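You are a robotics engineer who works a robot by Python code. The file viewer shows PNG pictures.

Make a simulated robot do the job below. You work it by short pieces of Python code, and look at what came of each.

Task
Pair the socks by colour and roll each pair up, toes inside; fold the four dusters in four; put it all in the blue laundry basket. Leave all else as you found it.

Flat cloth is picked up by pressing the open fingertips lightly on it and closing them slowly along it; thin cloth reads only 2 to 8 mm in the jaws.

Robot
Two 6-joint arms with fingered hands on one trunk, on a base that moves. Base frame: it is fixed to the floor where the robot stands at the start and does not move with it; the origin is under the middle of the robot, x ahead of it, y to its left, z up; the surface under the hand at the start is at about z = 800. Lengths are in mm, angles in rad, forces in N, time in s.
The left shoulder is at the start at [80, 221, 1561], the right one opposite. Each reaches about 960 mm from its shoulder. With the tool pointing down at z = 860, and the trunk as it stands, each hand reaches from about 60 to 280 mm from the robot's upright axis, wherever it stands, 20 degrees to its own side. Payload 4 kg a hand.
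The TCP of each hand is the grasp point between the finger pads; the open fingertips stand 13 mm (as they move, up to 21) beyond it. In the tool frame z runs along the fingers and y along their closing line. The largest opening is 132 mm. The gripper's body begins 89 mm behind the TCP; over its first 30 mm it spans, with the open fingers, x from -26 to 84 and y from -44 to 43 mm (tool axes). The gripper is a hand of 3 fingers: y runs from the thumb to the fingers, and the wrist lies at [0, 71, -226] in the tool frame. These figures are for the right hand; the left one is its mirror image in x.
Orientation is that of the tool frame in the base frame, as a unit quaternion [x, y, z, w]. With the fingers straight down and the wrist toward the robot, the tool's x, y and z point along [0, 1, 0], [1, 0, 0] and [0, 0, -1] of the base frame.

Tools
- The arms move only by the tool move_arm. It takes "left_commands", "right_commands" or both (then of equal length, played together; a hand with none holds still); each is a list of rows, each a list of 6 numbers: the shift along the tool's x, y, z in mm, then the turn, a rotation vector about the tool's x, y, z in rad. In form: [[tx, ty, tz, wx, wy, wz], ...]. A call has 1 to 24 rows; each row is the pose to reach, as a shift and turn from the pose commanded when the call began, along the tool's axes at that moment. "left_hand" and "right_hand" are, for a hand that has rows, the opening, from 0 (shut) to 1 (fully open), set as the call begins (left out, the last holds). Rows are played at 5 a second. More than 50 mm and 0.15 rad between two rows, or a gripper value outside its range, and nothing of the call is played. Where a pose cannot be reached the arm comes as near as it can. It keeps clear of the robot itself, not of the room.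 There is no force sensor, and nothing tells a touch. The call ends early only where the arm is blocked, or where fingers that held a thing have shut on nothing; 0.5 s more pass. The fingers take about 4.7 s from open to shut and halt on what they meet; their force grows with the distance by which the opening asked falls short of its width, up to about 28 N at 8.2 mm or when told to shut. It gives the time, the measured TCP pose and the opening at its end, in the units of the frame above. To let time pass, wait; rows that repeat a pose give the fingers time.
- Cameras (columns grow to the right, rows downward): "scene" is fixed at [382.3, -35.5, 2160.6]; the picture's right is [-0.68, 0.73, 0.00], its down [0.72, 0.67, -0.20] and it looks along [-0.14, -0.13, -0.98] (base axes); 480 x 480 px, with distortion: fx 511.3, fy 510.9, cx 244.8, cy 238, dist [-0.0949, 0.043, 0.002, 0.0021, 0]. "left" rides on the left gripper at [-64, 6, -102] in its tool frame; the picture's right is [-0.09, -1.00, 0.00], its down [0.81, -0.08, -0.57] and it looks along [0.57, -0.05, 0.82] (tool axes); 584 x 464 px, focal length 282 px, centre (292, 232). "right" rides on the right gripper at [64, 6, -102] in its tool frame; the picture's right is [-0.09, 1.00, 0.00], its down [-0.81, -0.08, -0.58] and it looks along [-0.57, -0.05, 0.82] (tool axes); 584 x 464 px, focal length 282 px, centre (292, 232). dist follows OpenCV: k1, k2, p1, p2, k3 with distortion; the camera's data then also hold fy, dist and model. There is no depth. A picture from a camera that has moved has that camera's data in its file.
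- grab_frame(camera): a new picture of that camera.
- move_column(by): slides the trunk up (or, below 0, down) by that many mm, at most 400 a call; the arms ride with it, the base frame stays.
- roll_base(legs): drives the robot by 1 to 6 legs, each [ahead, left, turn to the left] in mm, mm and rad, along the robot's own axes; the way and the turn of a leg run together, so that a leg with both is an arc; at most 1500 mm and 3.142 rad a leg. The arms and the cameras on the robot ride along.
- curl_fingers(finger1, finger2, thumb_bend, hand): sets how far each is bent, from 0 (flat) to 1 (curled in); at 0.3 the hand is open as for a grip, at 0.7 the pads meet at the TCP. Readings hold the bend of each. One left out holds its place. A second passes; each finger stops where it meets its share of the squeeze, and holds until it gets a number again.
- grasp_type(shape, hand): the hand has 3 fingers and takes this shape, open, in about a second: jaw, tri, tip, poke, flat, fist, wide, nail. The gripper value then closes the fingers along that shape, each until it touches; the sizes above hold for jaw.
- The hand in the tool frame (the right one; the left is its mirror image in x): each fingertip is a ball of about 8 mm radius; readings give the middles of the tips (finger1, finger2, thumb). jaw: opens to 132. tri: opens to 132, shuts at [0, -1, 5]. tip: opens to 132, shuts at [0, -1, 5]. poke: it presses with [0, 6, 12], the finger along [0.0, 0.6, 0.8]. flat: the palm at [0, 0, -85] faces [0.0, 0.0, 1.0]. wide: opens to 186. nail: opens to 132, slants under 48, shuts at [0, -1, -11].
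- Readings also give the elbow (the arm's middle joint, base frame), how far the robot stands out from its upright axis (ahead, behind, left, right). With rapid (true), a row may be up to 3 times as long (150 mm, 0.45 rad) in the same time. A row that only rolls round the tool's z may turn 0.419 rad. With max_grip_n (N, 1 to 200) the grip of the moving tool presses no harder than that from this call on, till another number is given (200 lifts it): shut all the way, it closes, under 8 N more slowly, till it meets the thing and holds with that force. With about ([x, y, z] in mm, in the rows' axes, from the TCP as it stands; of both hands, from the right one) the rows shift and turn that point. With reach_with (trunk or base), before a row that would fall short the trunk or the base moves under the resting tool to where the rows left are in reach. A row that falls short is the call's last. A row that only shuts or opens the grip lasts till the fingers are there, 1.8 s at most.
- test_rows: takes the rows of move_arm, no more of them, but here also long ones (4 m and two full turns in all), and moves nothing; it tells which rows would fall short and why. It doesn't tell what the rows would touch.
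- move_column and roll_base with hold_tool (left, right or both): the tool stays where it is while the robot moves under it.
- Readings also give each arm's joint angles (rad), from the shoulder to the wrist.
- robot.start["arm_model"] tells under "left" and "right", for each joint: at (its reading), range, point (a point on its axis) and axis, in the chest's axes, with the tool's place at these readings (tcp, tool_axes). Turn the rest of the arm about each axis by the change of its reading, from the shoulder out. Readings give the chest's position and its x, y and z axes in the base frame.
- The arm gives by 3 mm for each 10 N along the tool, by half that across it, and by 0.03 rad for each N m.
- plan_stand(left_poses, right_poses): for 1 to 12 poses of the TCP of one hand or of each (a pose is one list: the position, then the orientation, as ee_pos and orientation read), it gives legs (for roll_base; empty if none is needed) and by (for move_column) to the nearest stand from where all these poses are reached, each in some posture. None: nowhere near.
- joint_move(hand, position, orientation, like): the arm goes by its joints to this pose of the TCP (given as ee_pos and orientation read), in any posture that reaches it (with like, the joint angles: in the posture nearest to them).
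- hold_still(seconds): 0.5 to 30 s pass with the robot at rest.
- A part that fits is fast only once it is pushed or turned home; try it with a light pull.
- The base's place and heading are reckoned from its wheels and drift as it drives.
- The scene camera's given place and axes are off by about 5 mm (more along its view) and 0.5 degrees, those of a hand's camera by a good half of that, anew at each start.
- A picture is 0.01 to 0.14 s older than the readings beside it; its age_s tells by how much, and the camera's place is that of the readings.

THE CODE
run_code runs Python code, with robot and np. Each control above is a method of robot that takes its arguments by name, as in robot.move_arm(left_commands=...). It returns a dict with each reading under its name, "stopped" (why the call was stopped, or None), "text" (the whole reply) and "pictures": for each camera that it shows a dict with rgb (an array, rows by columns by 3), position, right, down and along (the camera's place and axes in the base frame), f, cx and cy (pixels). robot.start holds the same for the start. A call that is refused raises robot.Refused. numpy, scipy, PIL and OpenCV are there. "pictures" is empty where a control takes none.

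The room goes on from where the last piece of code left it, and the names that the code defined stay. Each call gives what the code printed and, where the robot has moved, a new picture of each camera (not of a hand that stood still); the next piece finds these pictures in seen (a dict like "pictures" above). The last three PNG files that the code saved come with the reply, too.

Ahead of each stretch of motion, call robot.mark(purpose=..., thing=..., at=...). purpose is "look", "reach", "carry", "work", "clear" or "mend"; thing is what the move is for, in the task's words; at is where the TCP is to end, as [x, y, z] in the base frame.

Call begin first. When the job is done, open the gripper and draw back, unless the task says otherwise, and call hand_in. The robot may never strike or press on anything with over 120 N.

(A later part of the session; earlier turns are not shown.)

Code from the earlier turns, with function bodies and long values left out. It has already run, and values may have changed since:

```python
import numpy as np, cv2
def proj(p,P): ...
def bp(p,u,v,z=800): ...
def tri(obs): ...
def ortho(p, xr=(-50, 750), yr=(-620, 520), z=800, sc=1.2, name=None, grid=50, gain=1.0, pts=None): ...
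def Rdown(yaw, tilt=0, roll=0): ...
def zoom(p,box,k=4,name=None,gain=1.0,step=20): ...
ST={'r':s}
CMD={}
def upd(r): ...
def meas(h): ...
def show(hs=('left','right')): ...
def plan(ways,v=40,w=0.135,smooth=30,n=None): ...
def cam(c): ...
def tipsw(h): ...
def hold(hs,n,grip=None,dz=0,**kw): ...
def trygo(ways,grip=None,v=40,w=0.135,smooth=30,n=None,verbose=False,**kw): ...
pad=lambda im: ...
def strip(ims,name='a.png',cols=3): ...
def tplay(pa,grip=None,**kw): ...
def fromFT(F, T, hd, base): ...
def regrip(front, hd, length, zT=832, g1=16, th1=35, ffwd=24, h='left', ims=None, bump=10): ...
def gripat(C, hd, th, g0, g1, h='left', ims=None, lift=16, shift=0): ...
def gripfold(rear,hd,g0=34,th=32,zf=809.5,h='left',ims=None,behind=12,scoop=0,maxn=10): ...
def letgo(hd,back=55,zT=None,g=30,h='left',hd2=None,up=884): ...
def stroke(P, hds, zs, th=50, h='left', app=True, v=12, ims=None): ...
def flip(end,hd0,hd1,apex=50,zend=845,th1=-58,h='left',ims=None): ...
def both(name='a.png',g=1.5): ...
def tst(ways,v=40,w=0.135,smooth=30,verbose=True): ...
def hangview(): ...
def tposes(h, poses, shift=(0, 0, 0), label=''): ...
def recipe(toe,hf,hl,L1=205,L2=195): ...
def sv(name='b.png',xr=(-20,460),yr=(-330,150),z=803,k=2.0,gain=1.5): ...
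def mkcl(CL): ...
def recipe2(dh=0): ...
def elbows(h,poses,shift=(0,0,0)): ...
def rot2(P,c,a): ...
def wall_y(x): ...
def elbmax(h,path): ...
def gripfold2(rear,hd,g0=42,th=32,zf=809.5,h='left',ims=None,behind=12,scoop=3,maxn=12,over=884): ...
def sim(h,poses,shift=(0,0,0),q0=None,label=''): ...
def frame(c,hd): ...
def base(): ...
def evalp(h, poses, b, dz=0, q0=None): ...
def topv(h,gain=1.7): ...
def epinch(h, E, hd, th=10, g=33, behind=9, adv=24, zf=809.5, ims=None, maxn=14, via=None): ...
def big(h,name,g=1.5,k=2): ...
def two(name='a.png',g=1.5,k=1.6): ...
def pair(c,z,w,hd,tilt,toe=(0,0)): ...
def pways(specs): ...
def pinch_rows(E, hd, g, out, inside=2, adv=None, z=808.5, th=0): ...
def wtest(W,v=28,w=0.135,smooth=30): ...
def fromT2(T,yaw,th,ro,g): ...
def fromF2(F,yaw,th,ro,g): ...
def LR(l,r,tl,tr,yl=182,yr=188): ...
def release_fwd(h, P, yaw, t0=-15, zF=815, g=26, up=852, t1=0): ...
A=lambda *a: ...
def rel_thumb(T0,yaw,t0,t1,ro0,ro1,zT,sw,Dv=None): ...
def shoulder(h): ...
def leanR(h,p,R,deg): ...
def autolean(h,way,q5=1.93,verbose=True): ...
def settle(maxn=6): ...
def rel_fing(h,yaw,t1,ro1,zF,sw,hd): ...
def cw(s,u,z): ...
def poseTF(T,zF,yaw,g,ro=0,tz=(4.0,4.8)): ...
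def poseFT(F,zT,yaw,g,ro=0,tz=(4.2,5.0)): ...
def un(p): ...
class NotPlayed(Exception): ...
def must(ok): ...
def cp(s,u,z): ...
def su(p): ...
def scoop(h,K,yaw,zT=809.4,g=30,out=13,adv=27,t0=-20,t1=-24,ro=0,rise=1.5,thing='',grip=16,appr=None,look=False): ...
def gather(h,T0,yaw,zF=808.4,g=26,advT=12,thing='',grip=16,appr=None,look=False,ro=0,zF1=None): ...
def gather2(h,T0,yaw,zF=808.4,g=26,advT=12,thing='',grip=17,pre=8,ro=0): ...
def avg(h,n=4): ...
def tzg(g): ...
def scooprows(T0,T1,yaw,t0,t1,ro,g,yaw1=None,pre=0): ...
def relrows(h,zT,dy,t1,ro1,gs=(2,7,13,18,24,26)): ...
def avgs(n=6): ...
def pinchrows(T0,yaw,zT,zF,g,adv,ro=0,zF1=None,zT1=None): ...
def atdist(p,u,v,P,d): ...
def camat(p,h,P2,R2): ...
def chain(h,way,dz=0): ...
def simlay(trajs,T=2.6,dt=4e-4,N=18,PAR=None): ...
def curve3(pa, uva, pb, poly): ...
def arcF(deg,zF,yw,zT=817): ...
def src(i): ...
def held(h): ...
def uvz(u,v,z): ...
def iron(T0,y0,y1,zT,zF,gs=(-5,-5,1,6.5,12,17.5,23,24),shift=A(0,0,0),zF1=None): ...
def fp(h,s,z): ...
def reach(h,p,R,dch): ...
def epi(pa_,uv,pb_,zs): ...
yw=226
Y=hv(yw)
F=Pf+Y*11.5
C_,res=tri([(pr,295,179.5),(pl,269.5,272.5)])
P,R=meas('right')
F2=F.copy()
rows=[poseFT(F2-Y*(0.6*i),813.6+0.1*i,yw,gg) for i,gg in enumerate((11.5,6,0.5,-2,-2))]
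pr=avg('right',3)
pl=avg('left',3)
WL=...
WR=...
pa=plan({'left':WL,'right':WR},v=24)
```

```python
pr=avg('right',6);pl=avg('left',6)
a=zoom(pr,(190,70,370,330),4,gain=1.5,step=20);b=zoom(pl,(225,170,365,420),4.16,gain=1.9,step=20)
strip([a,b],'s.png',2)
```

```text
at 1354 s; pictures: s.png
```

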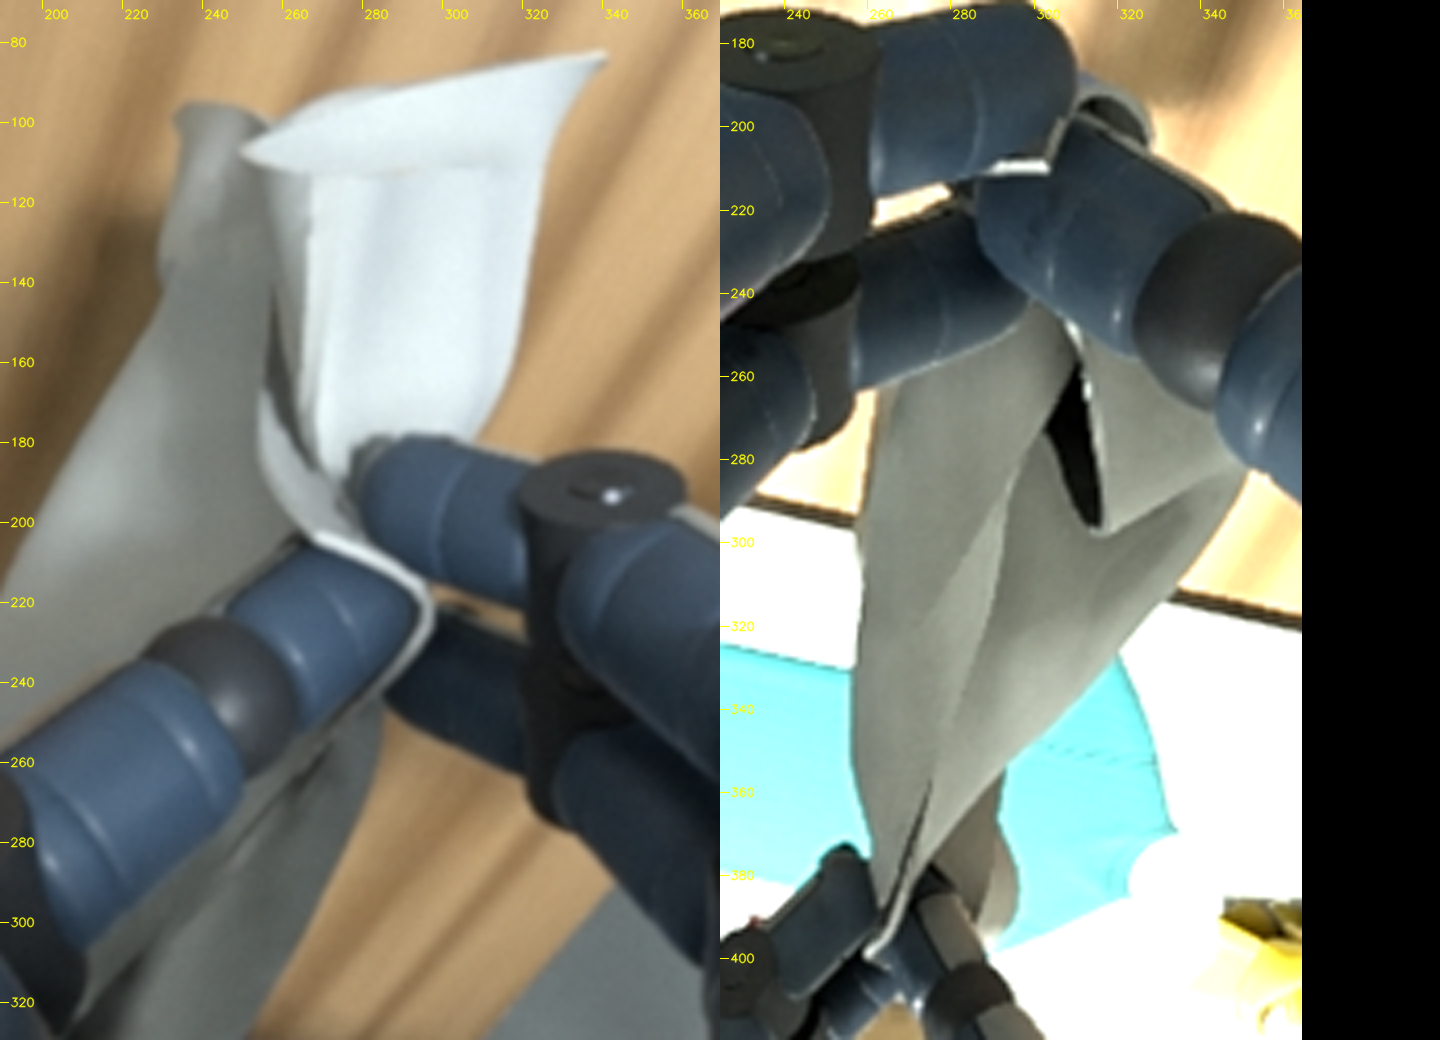

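```python
robot.mark(purpose='work',thing='white duster: spread it between the hands',at=[235,-323,1066])
P0,R0=CMD['right']
rows=[(P0+A(0,-dy,dz),R0) for dy,dz in ((1,0),(5,1),(10,2),(14,3),(18,4))]
must(tplay({'right':rows},grip={'right':0},max_grip_n=4));settle();show();print(held('left'),held('right'))
pr=avg('right',3);pl=avg('left',3)
a=zoom(pr,(190,70,370,330),4,gain=1.5,step=20);b=zoom(pl,(225,170,365,420),4.16,gain=1.9,step=20)
strip([a,b],'s.png',2)
```

```text
settle 2 0
t 1355.7 stopped None chest [-177.2, -189.1, 1481.0]
left [ 232.9 -120.8 1061.5] [-176.3   -5.8    4. ] cmd [ 235. -122. 1062.] gap 4.5 q [-0.46, -0.04, 2.3, -0.24, -1.7, -2.69] tips [[-12.1, 4.4, 3.1], [12.2, 5.8, 3.3], [0.2, -4.4, 0.4]]
right [ 236.  -323.2 1066.9] [-151.9   -3.1   -1.8] cmd [ 235. -323. 1066.] gap 0.0 q [-0.19, -0.08, 2.36, 0.21, -1.66, 2.93] tips [[11.7, 5.7, 5.5], [-11.4, 4.8, 6.1], [-0.4, -7.3, 5.2]]
9.5 12.55
at 1356 s; pictures: scene, right, s.png
```

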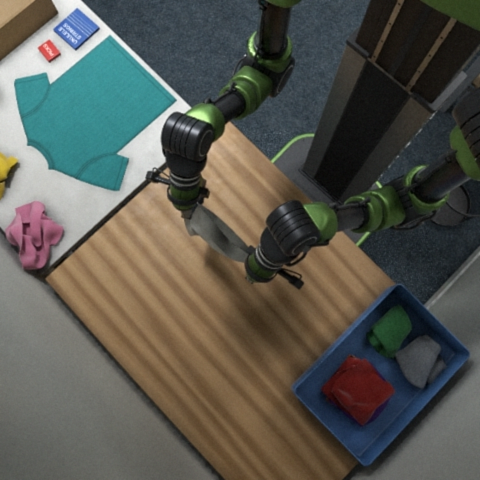

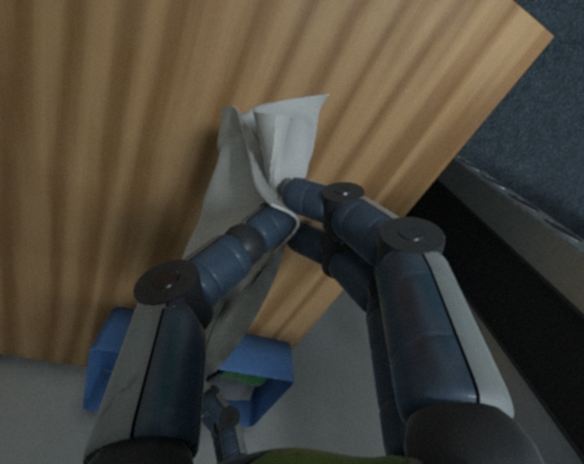

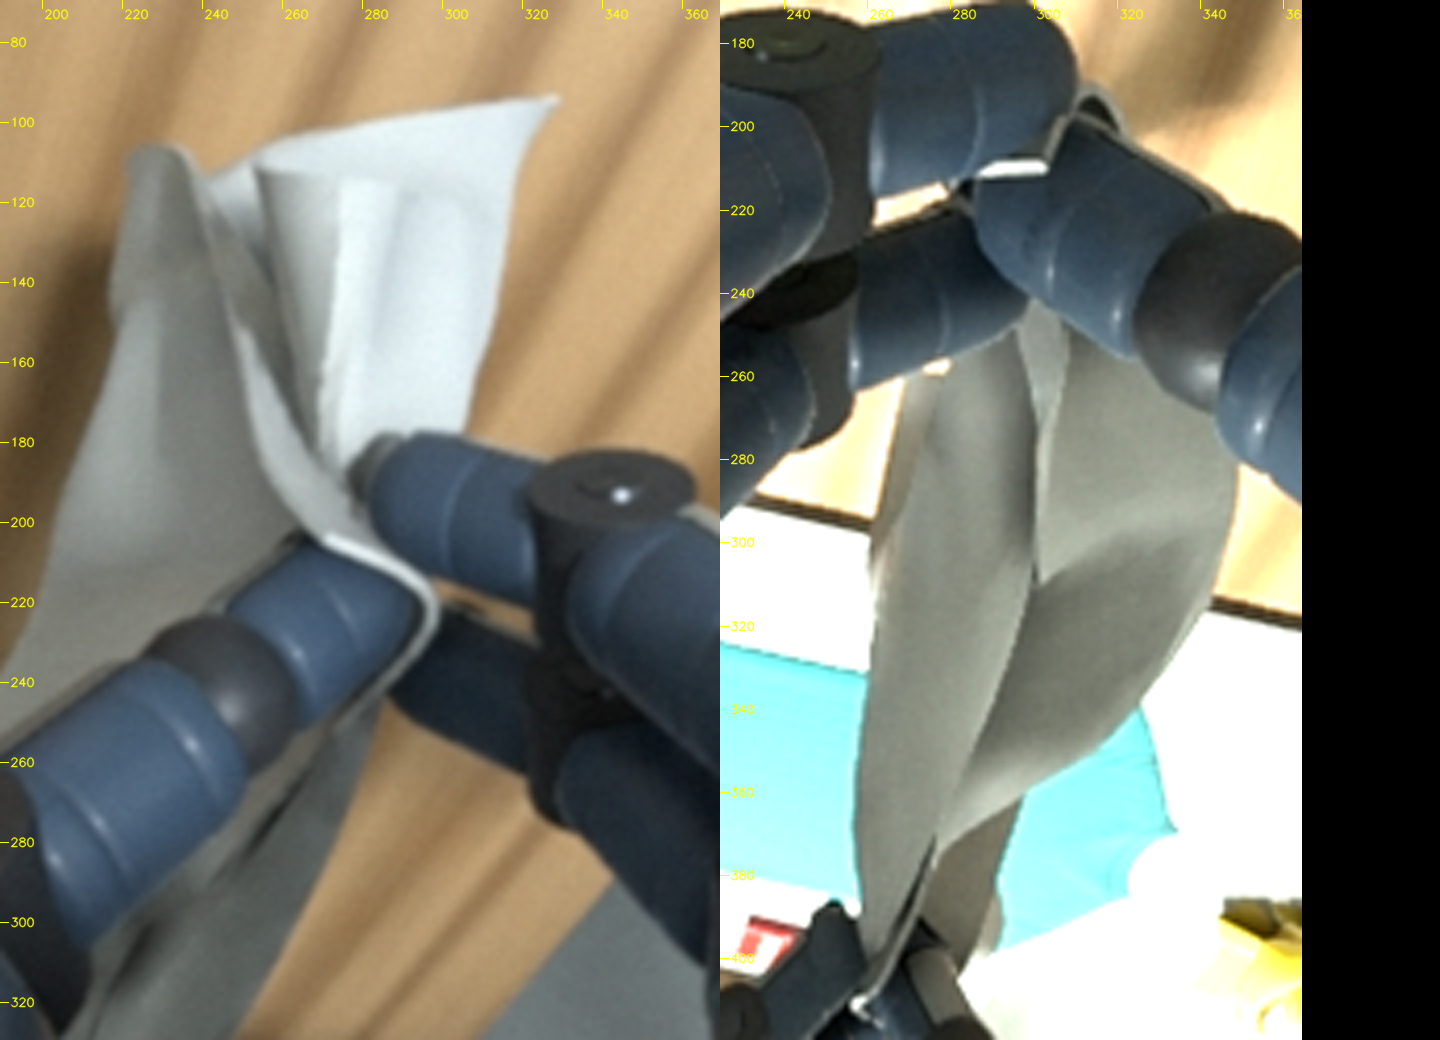

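```python
S=avgs(6)
a=ortho(S,xr=(180,310),yr=(-350,-110),z=1045,sc=5,grid=20,gain=1.7)
b=zoom(pr,(170,220,310,420),3.25,gain=2.4,step=20)
strip([a,b],'s.png',2)
PL=meas('left')[0];PR=meas('right')[0]
print([np.round(proj(pl,PL+(PR-PL)*k-A(0,0,4))).tolist() for k in (0,.25,.5,.75,1)])
print([np.round(proj(pr,PL+(PR-PL)*k-A(0,0,4))).tolist() for k in (0,.25,.5,.75,1)])
```

```text
[[295.0, 213.0], [281.0, 289.0], [272.0, 339.0], [266.0, 375.0], [261.0, 402.0]]
[[201.0, 402.0], [214.0, 374.0], [232.0, 338.0], [255.0, 288.0], [290.0, 216.0]]
at 1356 s; pictures: none, as the robot has not moved
```

View /workdir/runs/start0/s.png

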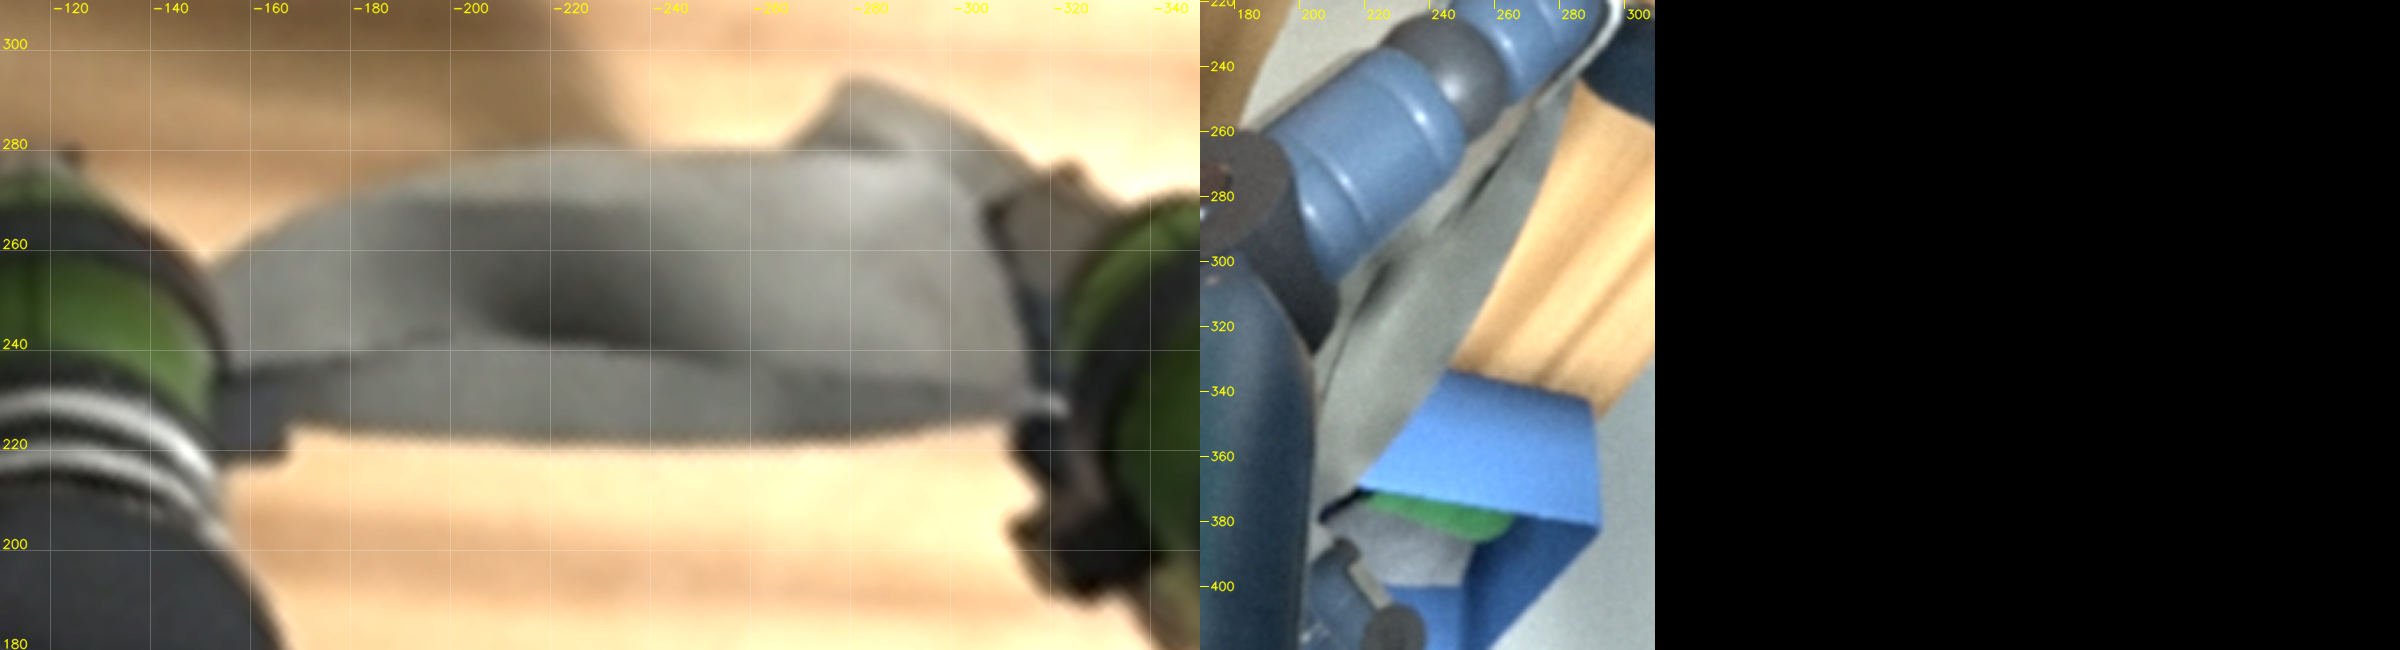

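```python
robot.mark(purpose='work',thing='white duster: spread it between the hands',at=[235,-335,1068])
P0,R0=CMD['right']
rows=[(P0+A(0,-dy,dz),R0) for dy,dz in ((4,1),(8,1.5),(12,2))]
must(tplay({'right':rows}));settle();show();print(held('left'),held('right'))
pr=avg('right',3);pl=avg('left',3)
a=zoom(pr,(190,70,370,330),4,gain=1.5,step=20);b=zoom(pl,(225,170,365,430),4,gain=1.9,step=20)
strip([a,b],'s.png',2)
```

```text
settle 1 0
t 1357.0 stopped None chest [-177.2, -189.2, 1481.0]
left [ 232.9 -121.1 1061.5] [-176.3   -5.8    4. ] cmd [ 235. -122. 1062.] gap 4.5 q [-0.46, -0.04, 2.29, -0.24, -1.7, -2.69] tips [[-12.1, 4.4, 3.1], [12.2, 5.8, 3.3], [-0.3, -2.8, -0.5]]
right [ 236.1 -334.8 1068.7] [-151.9   -3.1   -1.9] cmd [ 235. -335. 1068.] gap 0.0 q [-0.15, -0.09, 2.37, 0.23, -1.67, 2.9] tips [[11.7, 5.7, 5.5], [-11.4, 4.8, 6.1], [-0.4, -7.3, 5.2]]
7.8999999999999995 12.55
at 1358 s; pictures: scene, right, s.png
```

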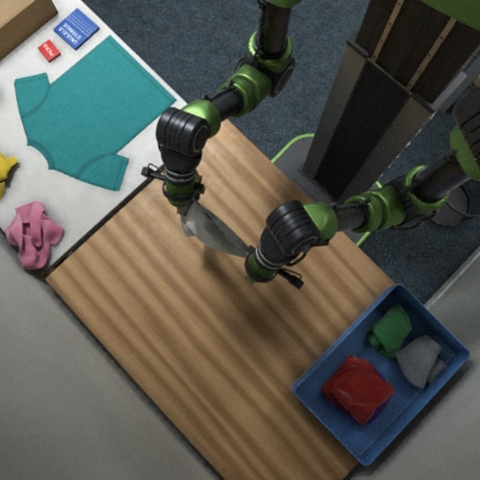

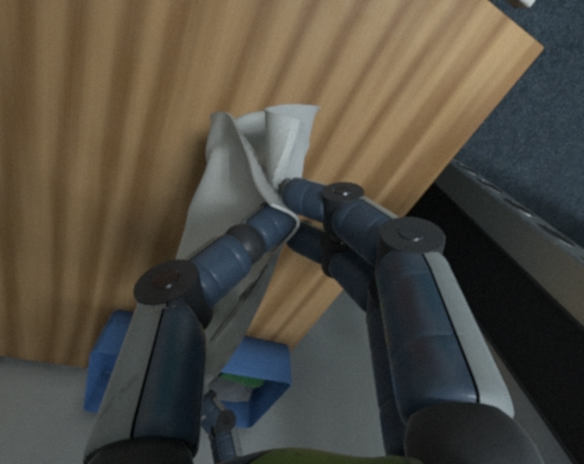

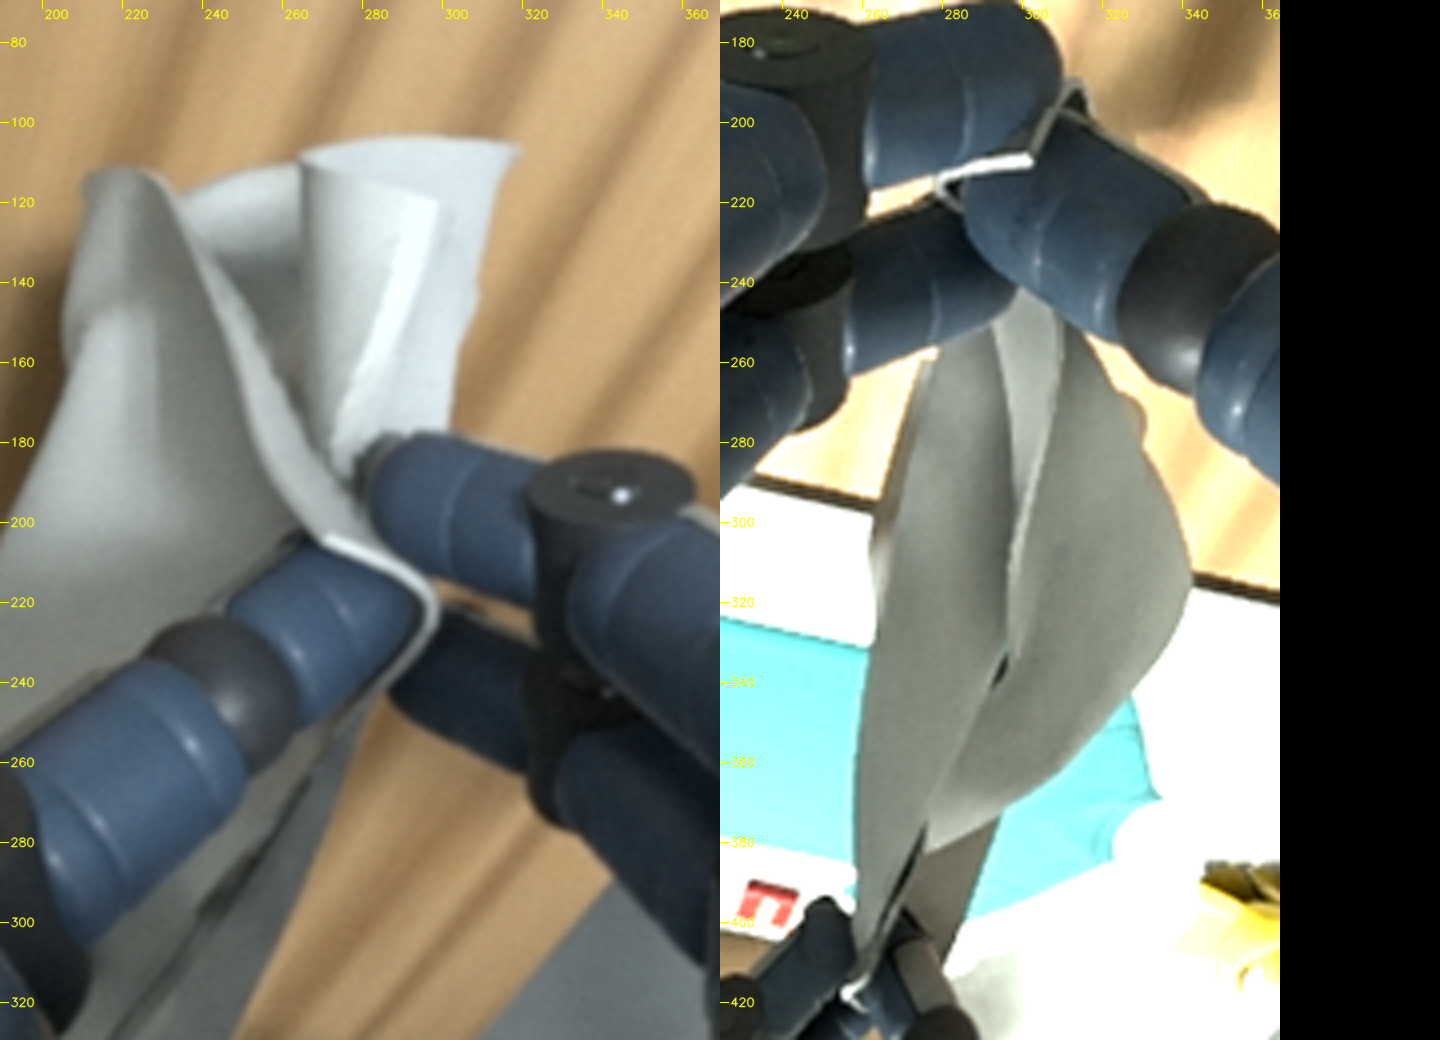

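```python
robot.mark(purpose='work',thing='white duster: spread it between the hands',at=[235,-339,1068])
P0,R0=CMD['right']
rows=[(P0+A(0,-dy,0),R0) for dy in (0.5,2,4)]
must(tplay({'right':rows},grip={'right':0},max_grip_n=1.2));settle();show();print(held('left'),held('right'))
print({k:v for k,v in ST['r'].items() if 'bend' in k or 'finger' in k})
pr=avg('right',3);pl=avg('left',3)
a=zoom(pr,(190,70,370,330),4,gain=1.5,step=20);b=zoom(pl,(225,170,365,430),4,gain=1.9,step=20)
strip([a,b],'s.png',2)
```

```text
settle 2 0
t 1358.5 stopped None chest [-177.2, -189.2, 1481.0]
left [ 232.8 -121.1 1061.5] [-176.3   -5.8    4. ] cmd [ 235. -122. 1062.] gap 4.5 q [-0.46, -0.04, 2.29, -0.24, -1.7, -2.69] tips [[-12.1, 4.4, 3.1], [12.2, 5.8, 3.3], [-0.3, -2.8, -0.5]]
right [ 235.8 -338.2 1069.4] [-151.9   -3.1   -1.9] cmd [ 235. -339. 1068.] gap 0.0 q [-0.14, -0.09, 2.37, 0.24, -1.67, 2.89] tips [[12.2, 6.2, 6.0], [-11.4, 4.8, 6.1], [-0.4, -7.3, 5.2]]
7.8999999999999995 12.8
{'left_finger_gap': 4.5, 'left_bend': [0.72, 0.71, 0.79], 'left_fingertips': [[-12.1, 4.4, 3.1], [12.2, 5.8, 3.3], [-0.3, -2.8, -0.5]], 'right_finger_gap': 0.0, 'right_bend': [0.71, 0.71, 0.7], 'right_fingertips': [[12.2, 6.2, 6.0], [-11.4, 4.8, 6.1], [-0.4, -7.3, 5.2]]}
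at 1360 s; pictures: scene, right, s.png
```

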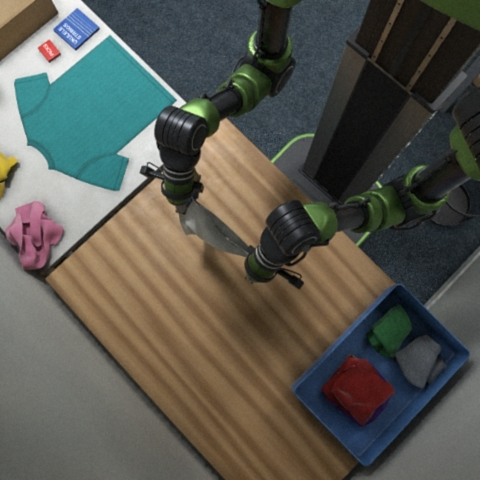

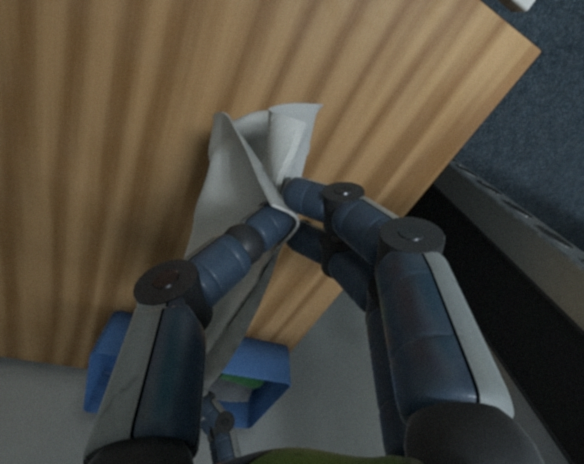

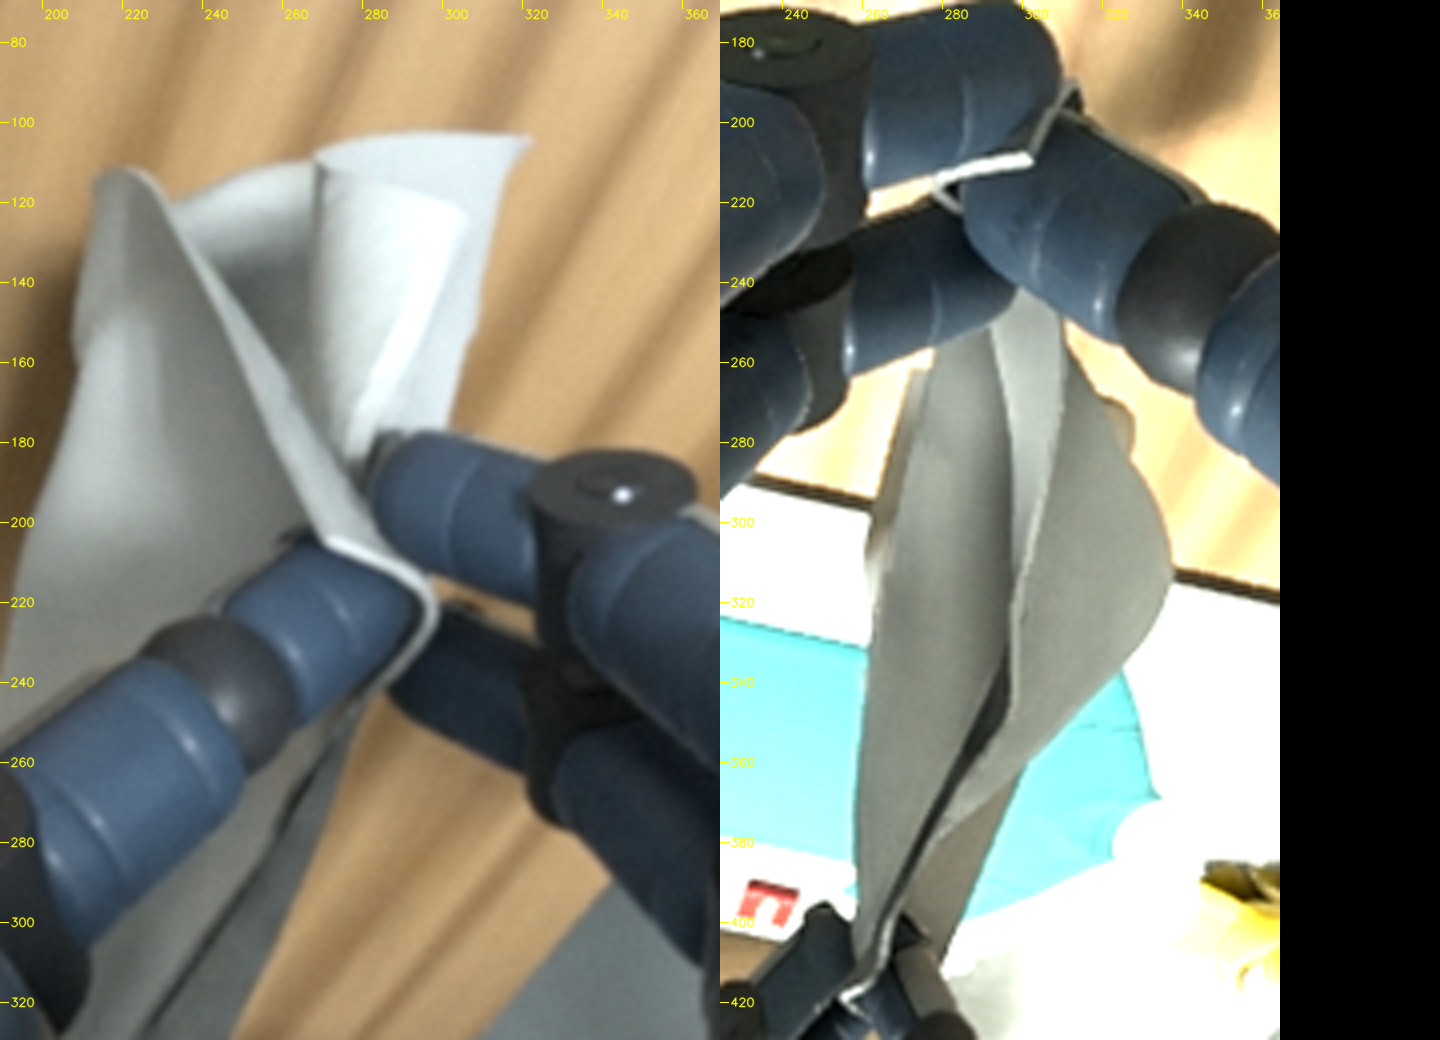

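```python
robot.mark(purpose='mend',thing='white duster: free the extra fold from the pinch',at=[235,-339,1068])
hold(('right',),1,grip={'right':0},max_grip_n=6)
r=upd(robot.curl_fingers(finger1=0.67,hand='right'))
settle();show();print(r['right_bend'])
pr=avg('right',3);pl=avg('left',3)
a=zoom(pr,(190,70,370,330),4,gain=1.5,step=20);b=zoom(pl,(225,170,365,430),4,gain=1.9,step=20)
strip([a,b],'s.png',2)
```

```text
settle 5 166
t 1361.6 stopped None chest [-177.2, -189.2, 1481.0]
left [ 232.9 -121.2 1061.5] [-176.3   -5.8    4. ] cmd [ 235. -122. 1062.] gap 4.5 q [-0.46, -0.04, 2.29, -0.24, -1.7, -2.69] tips [[-12.1, 4.4, 3.1], [12.2, 5.8, 3.3], [-0.3, -2.8, -0.5]]
right [ 236.  -338.8 1068.8] [-151.9   -3.1   -1.8] cmd [ 235. -339. 1068.] gap 6.8 q [-0.14, -0.09, 2.37, 0.24, -1.67, 2.89] tips [[12.3, 12.0, 6.3], [-12.1, 4.8, 5.4], [-0.3, -7.7, 5.5]]
[0.67, 0.71, 0.7]
at 1362 s; pictures: scene, right, s.png
```

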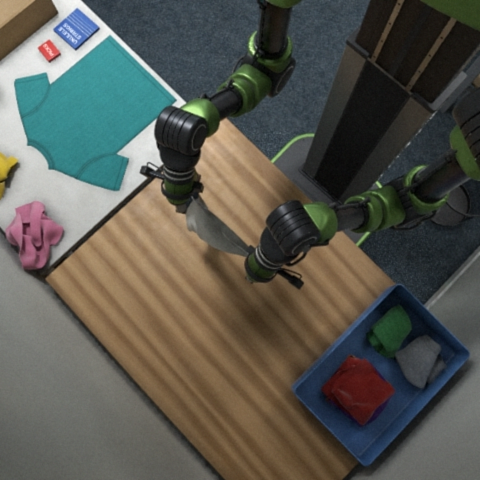

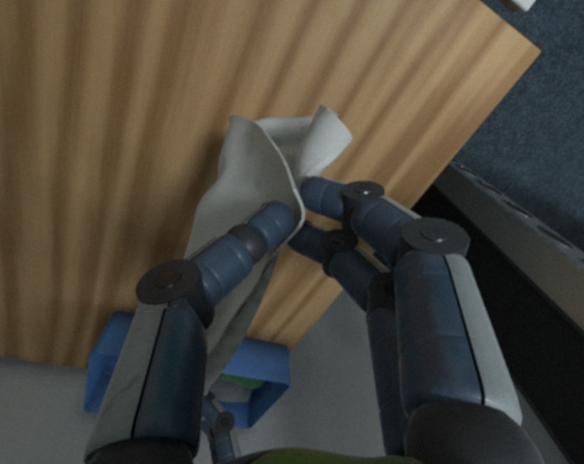

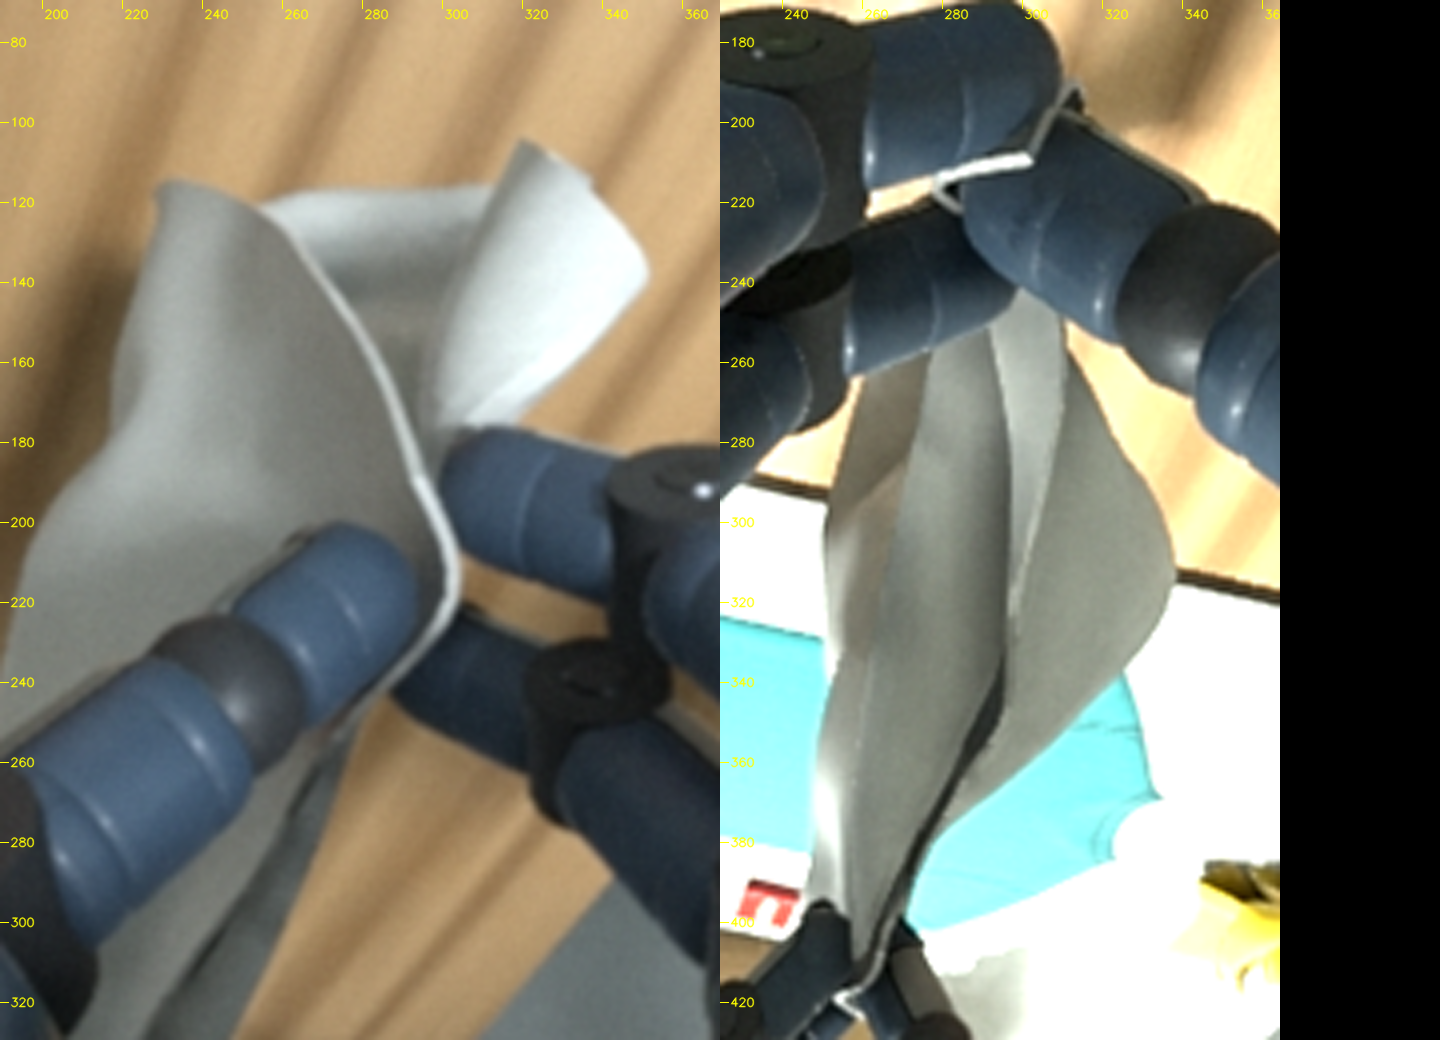

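```python
r=upd(robot.curl_fingers(finger1=0.78,hand='right'))
settle(2);show(('right',));print(r['right_bend'])
pr=avg('right',3);pl=avg('left',3)
a=zoom(pr,(230,130,350,290),6.5,gain=1.6,step=20);b=zoom(pl,(225,330,325,440),9.4,gain=1.9,step=20)
strip([a,b],'s.png',2)
```

```text
settle 1 0
t 1363.6 stopped None chest [-177.2, -189.2, 1481.0]
right [ 236.  -338.8 1068.8] [-151.9   -3.1   -1.9] cmd [ 235. -339. 1068.] gap 2.5 q [-0.14, -0.09, 2.37, 0.24, -1.67, 2.89] tips [[12.1, 6.4, 3.5], [-12.1, 4.8, 5.4], [-0.3, -7.7, 5.5]]
[0.71, 0.71, 0.7]
at 1364 s; pictures: scene, right, s.png
```

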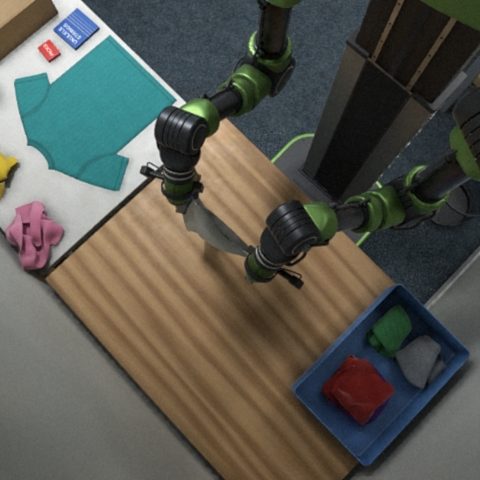

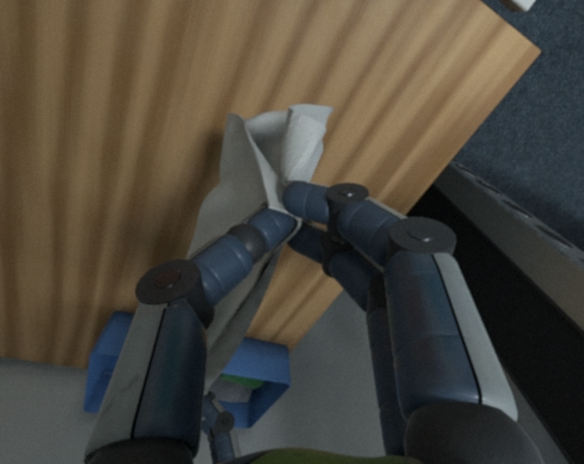

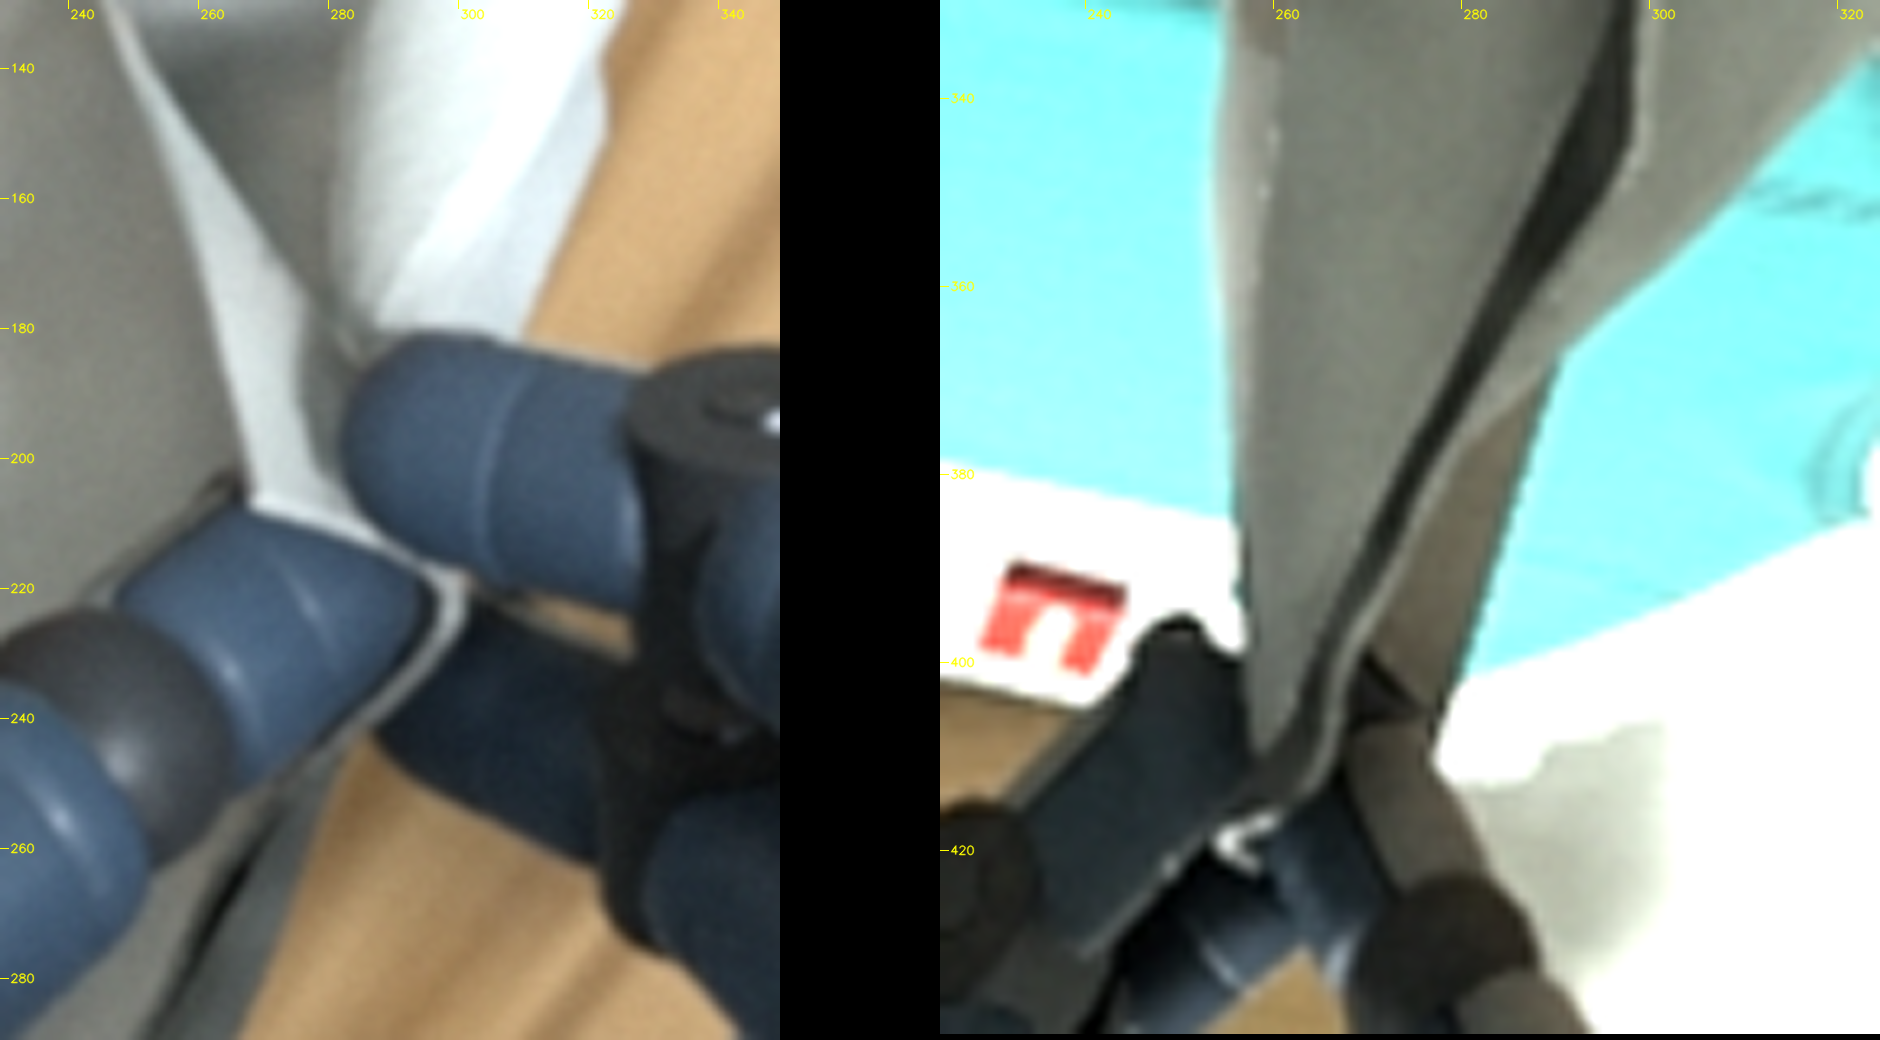

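```python
r=upd(robot.curl_fingers(finger2=0.67,hand='right'))
show(('right',));print(r['right_bend'])
pr=cam('right');pl=cam('left')
a=zoom(pr,(190,70,370,330),4,gain=1.5,step=20);b=zoom(pl,(225,170,365,430),4,gain=1.9,step=20)
strip([a,b],'s.png',2)
```

```text
t 1365.5 stopped None chest [-177.2, -189.2, 1481.0]
right [ 236.  -339.4 1068.8] [-151.9   -3.1   -1.8] cmd [ 235. -339. 1068.] gap 0.5 q [-0.13, -0.09, 2.37, 0.24, -1.67, 2.89] tips [[12.1, 6.4, 3.5], [-11.6, 14.6, 6.7], [-0.2, -3.5, 3.4]]
[0.71, 0.66, 0.7]
at 1366 s; pictures: scene, s.png
```

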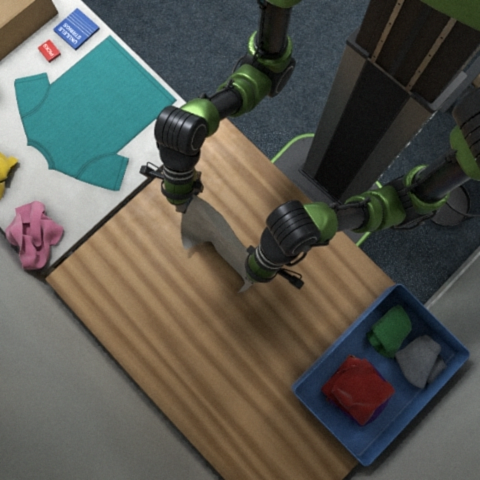

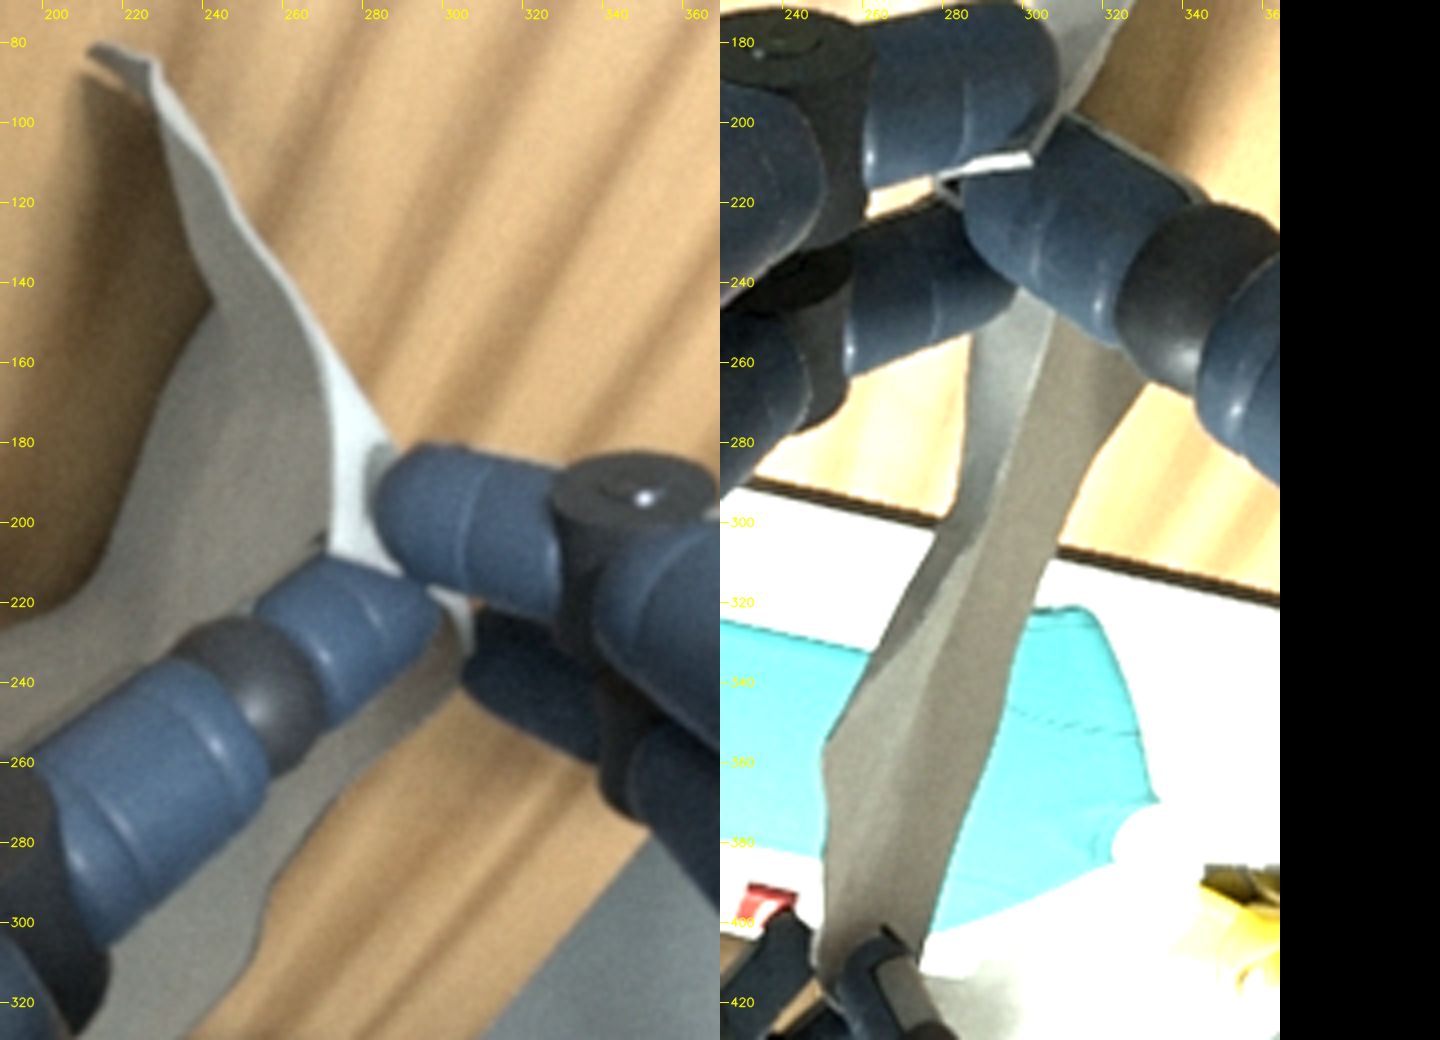

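```python
r=upd(robot.curl_fingers(finger2=0.78,hand='right'))
print(r['right_bend'],r['right_fingertips'])
hold(('right',),2,grip={'right':0},max_grip_n=18)
settle();show();print(held('left'),held('right'),ST['r']['right_bend'])
two('g.png',1.5,1.6);ortho(avgs(3),xr=(140,400),yr=(-400,-60),z=1000,sc=3,grid=20,gain=1.5,name='b.png')
```

```text
[0.71, 0.7, 0.7] [[12.1, 6.4, 3.5], [-11.6, 8.8, 4.2], [-0.2, -3.5, 3.4]]
settle 3 0
t 1370.1 stopped None chest [-177.2, -189.2, 1481.0]
left [ 232.5 -120.6 1060.8] [-176.3   -5.8    4. ] cmd [ 235. -122. 1062.] gap 4.5 q [-0.46, -0.04, 2.29, -0.24, -1.7, -2.69] tips [[-12.1, 4.4, 3.1], [12.2, 5.8, 3.3], [-0.3, -2.8, -0.5]]
right [ 236.  -339.3 1068.8] [-151.9   -3.1   -1.8] cmd [ 235. -339. 1068.] gap 0.0 q [-0.13, -0.09, 2.37, 0.24, -1.67, 2.89] tips [[12.2, 9.4, 4.8], [-11.3, 6.0, 5.5], [0.7, -3.2, 3.6]]
7.8999999999999995 10.9 [0.7, 0.7, 0.7]
at 1371 s; pictures: scene, g.png, b.png
```

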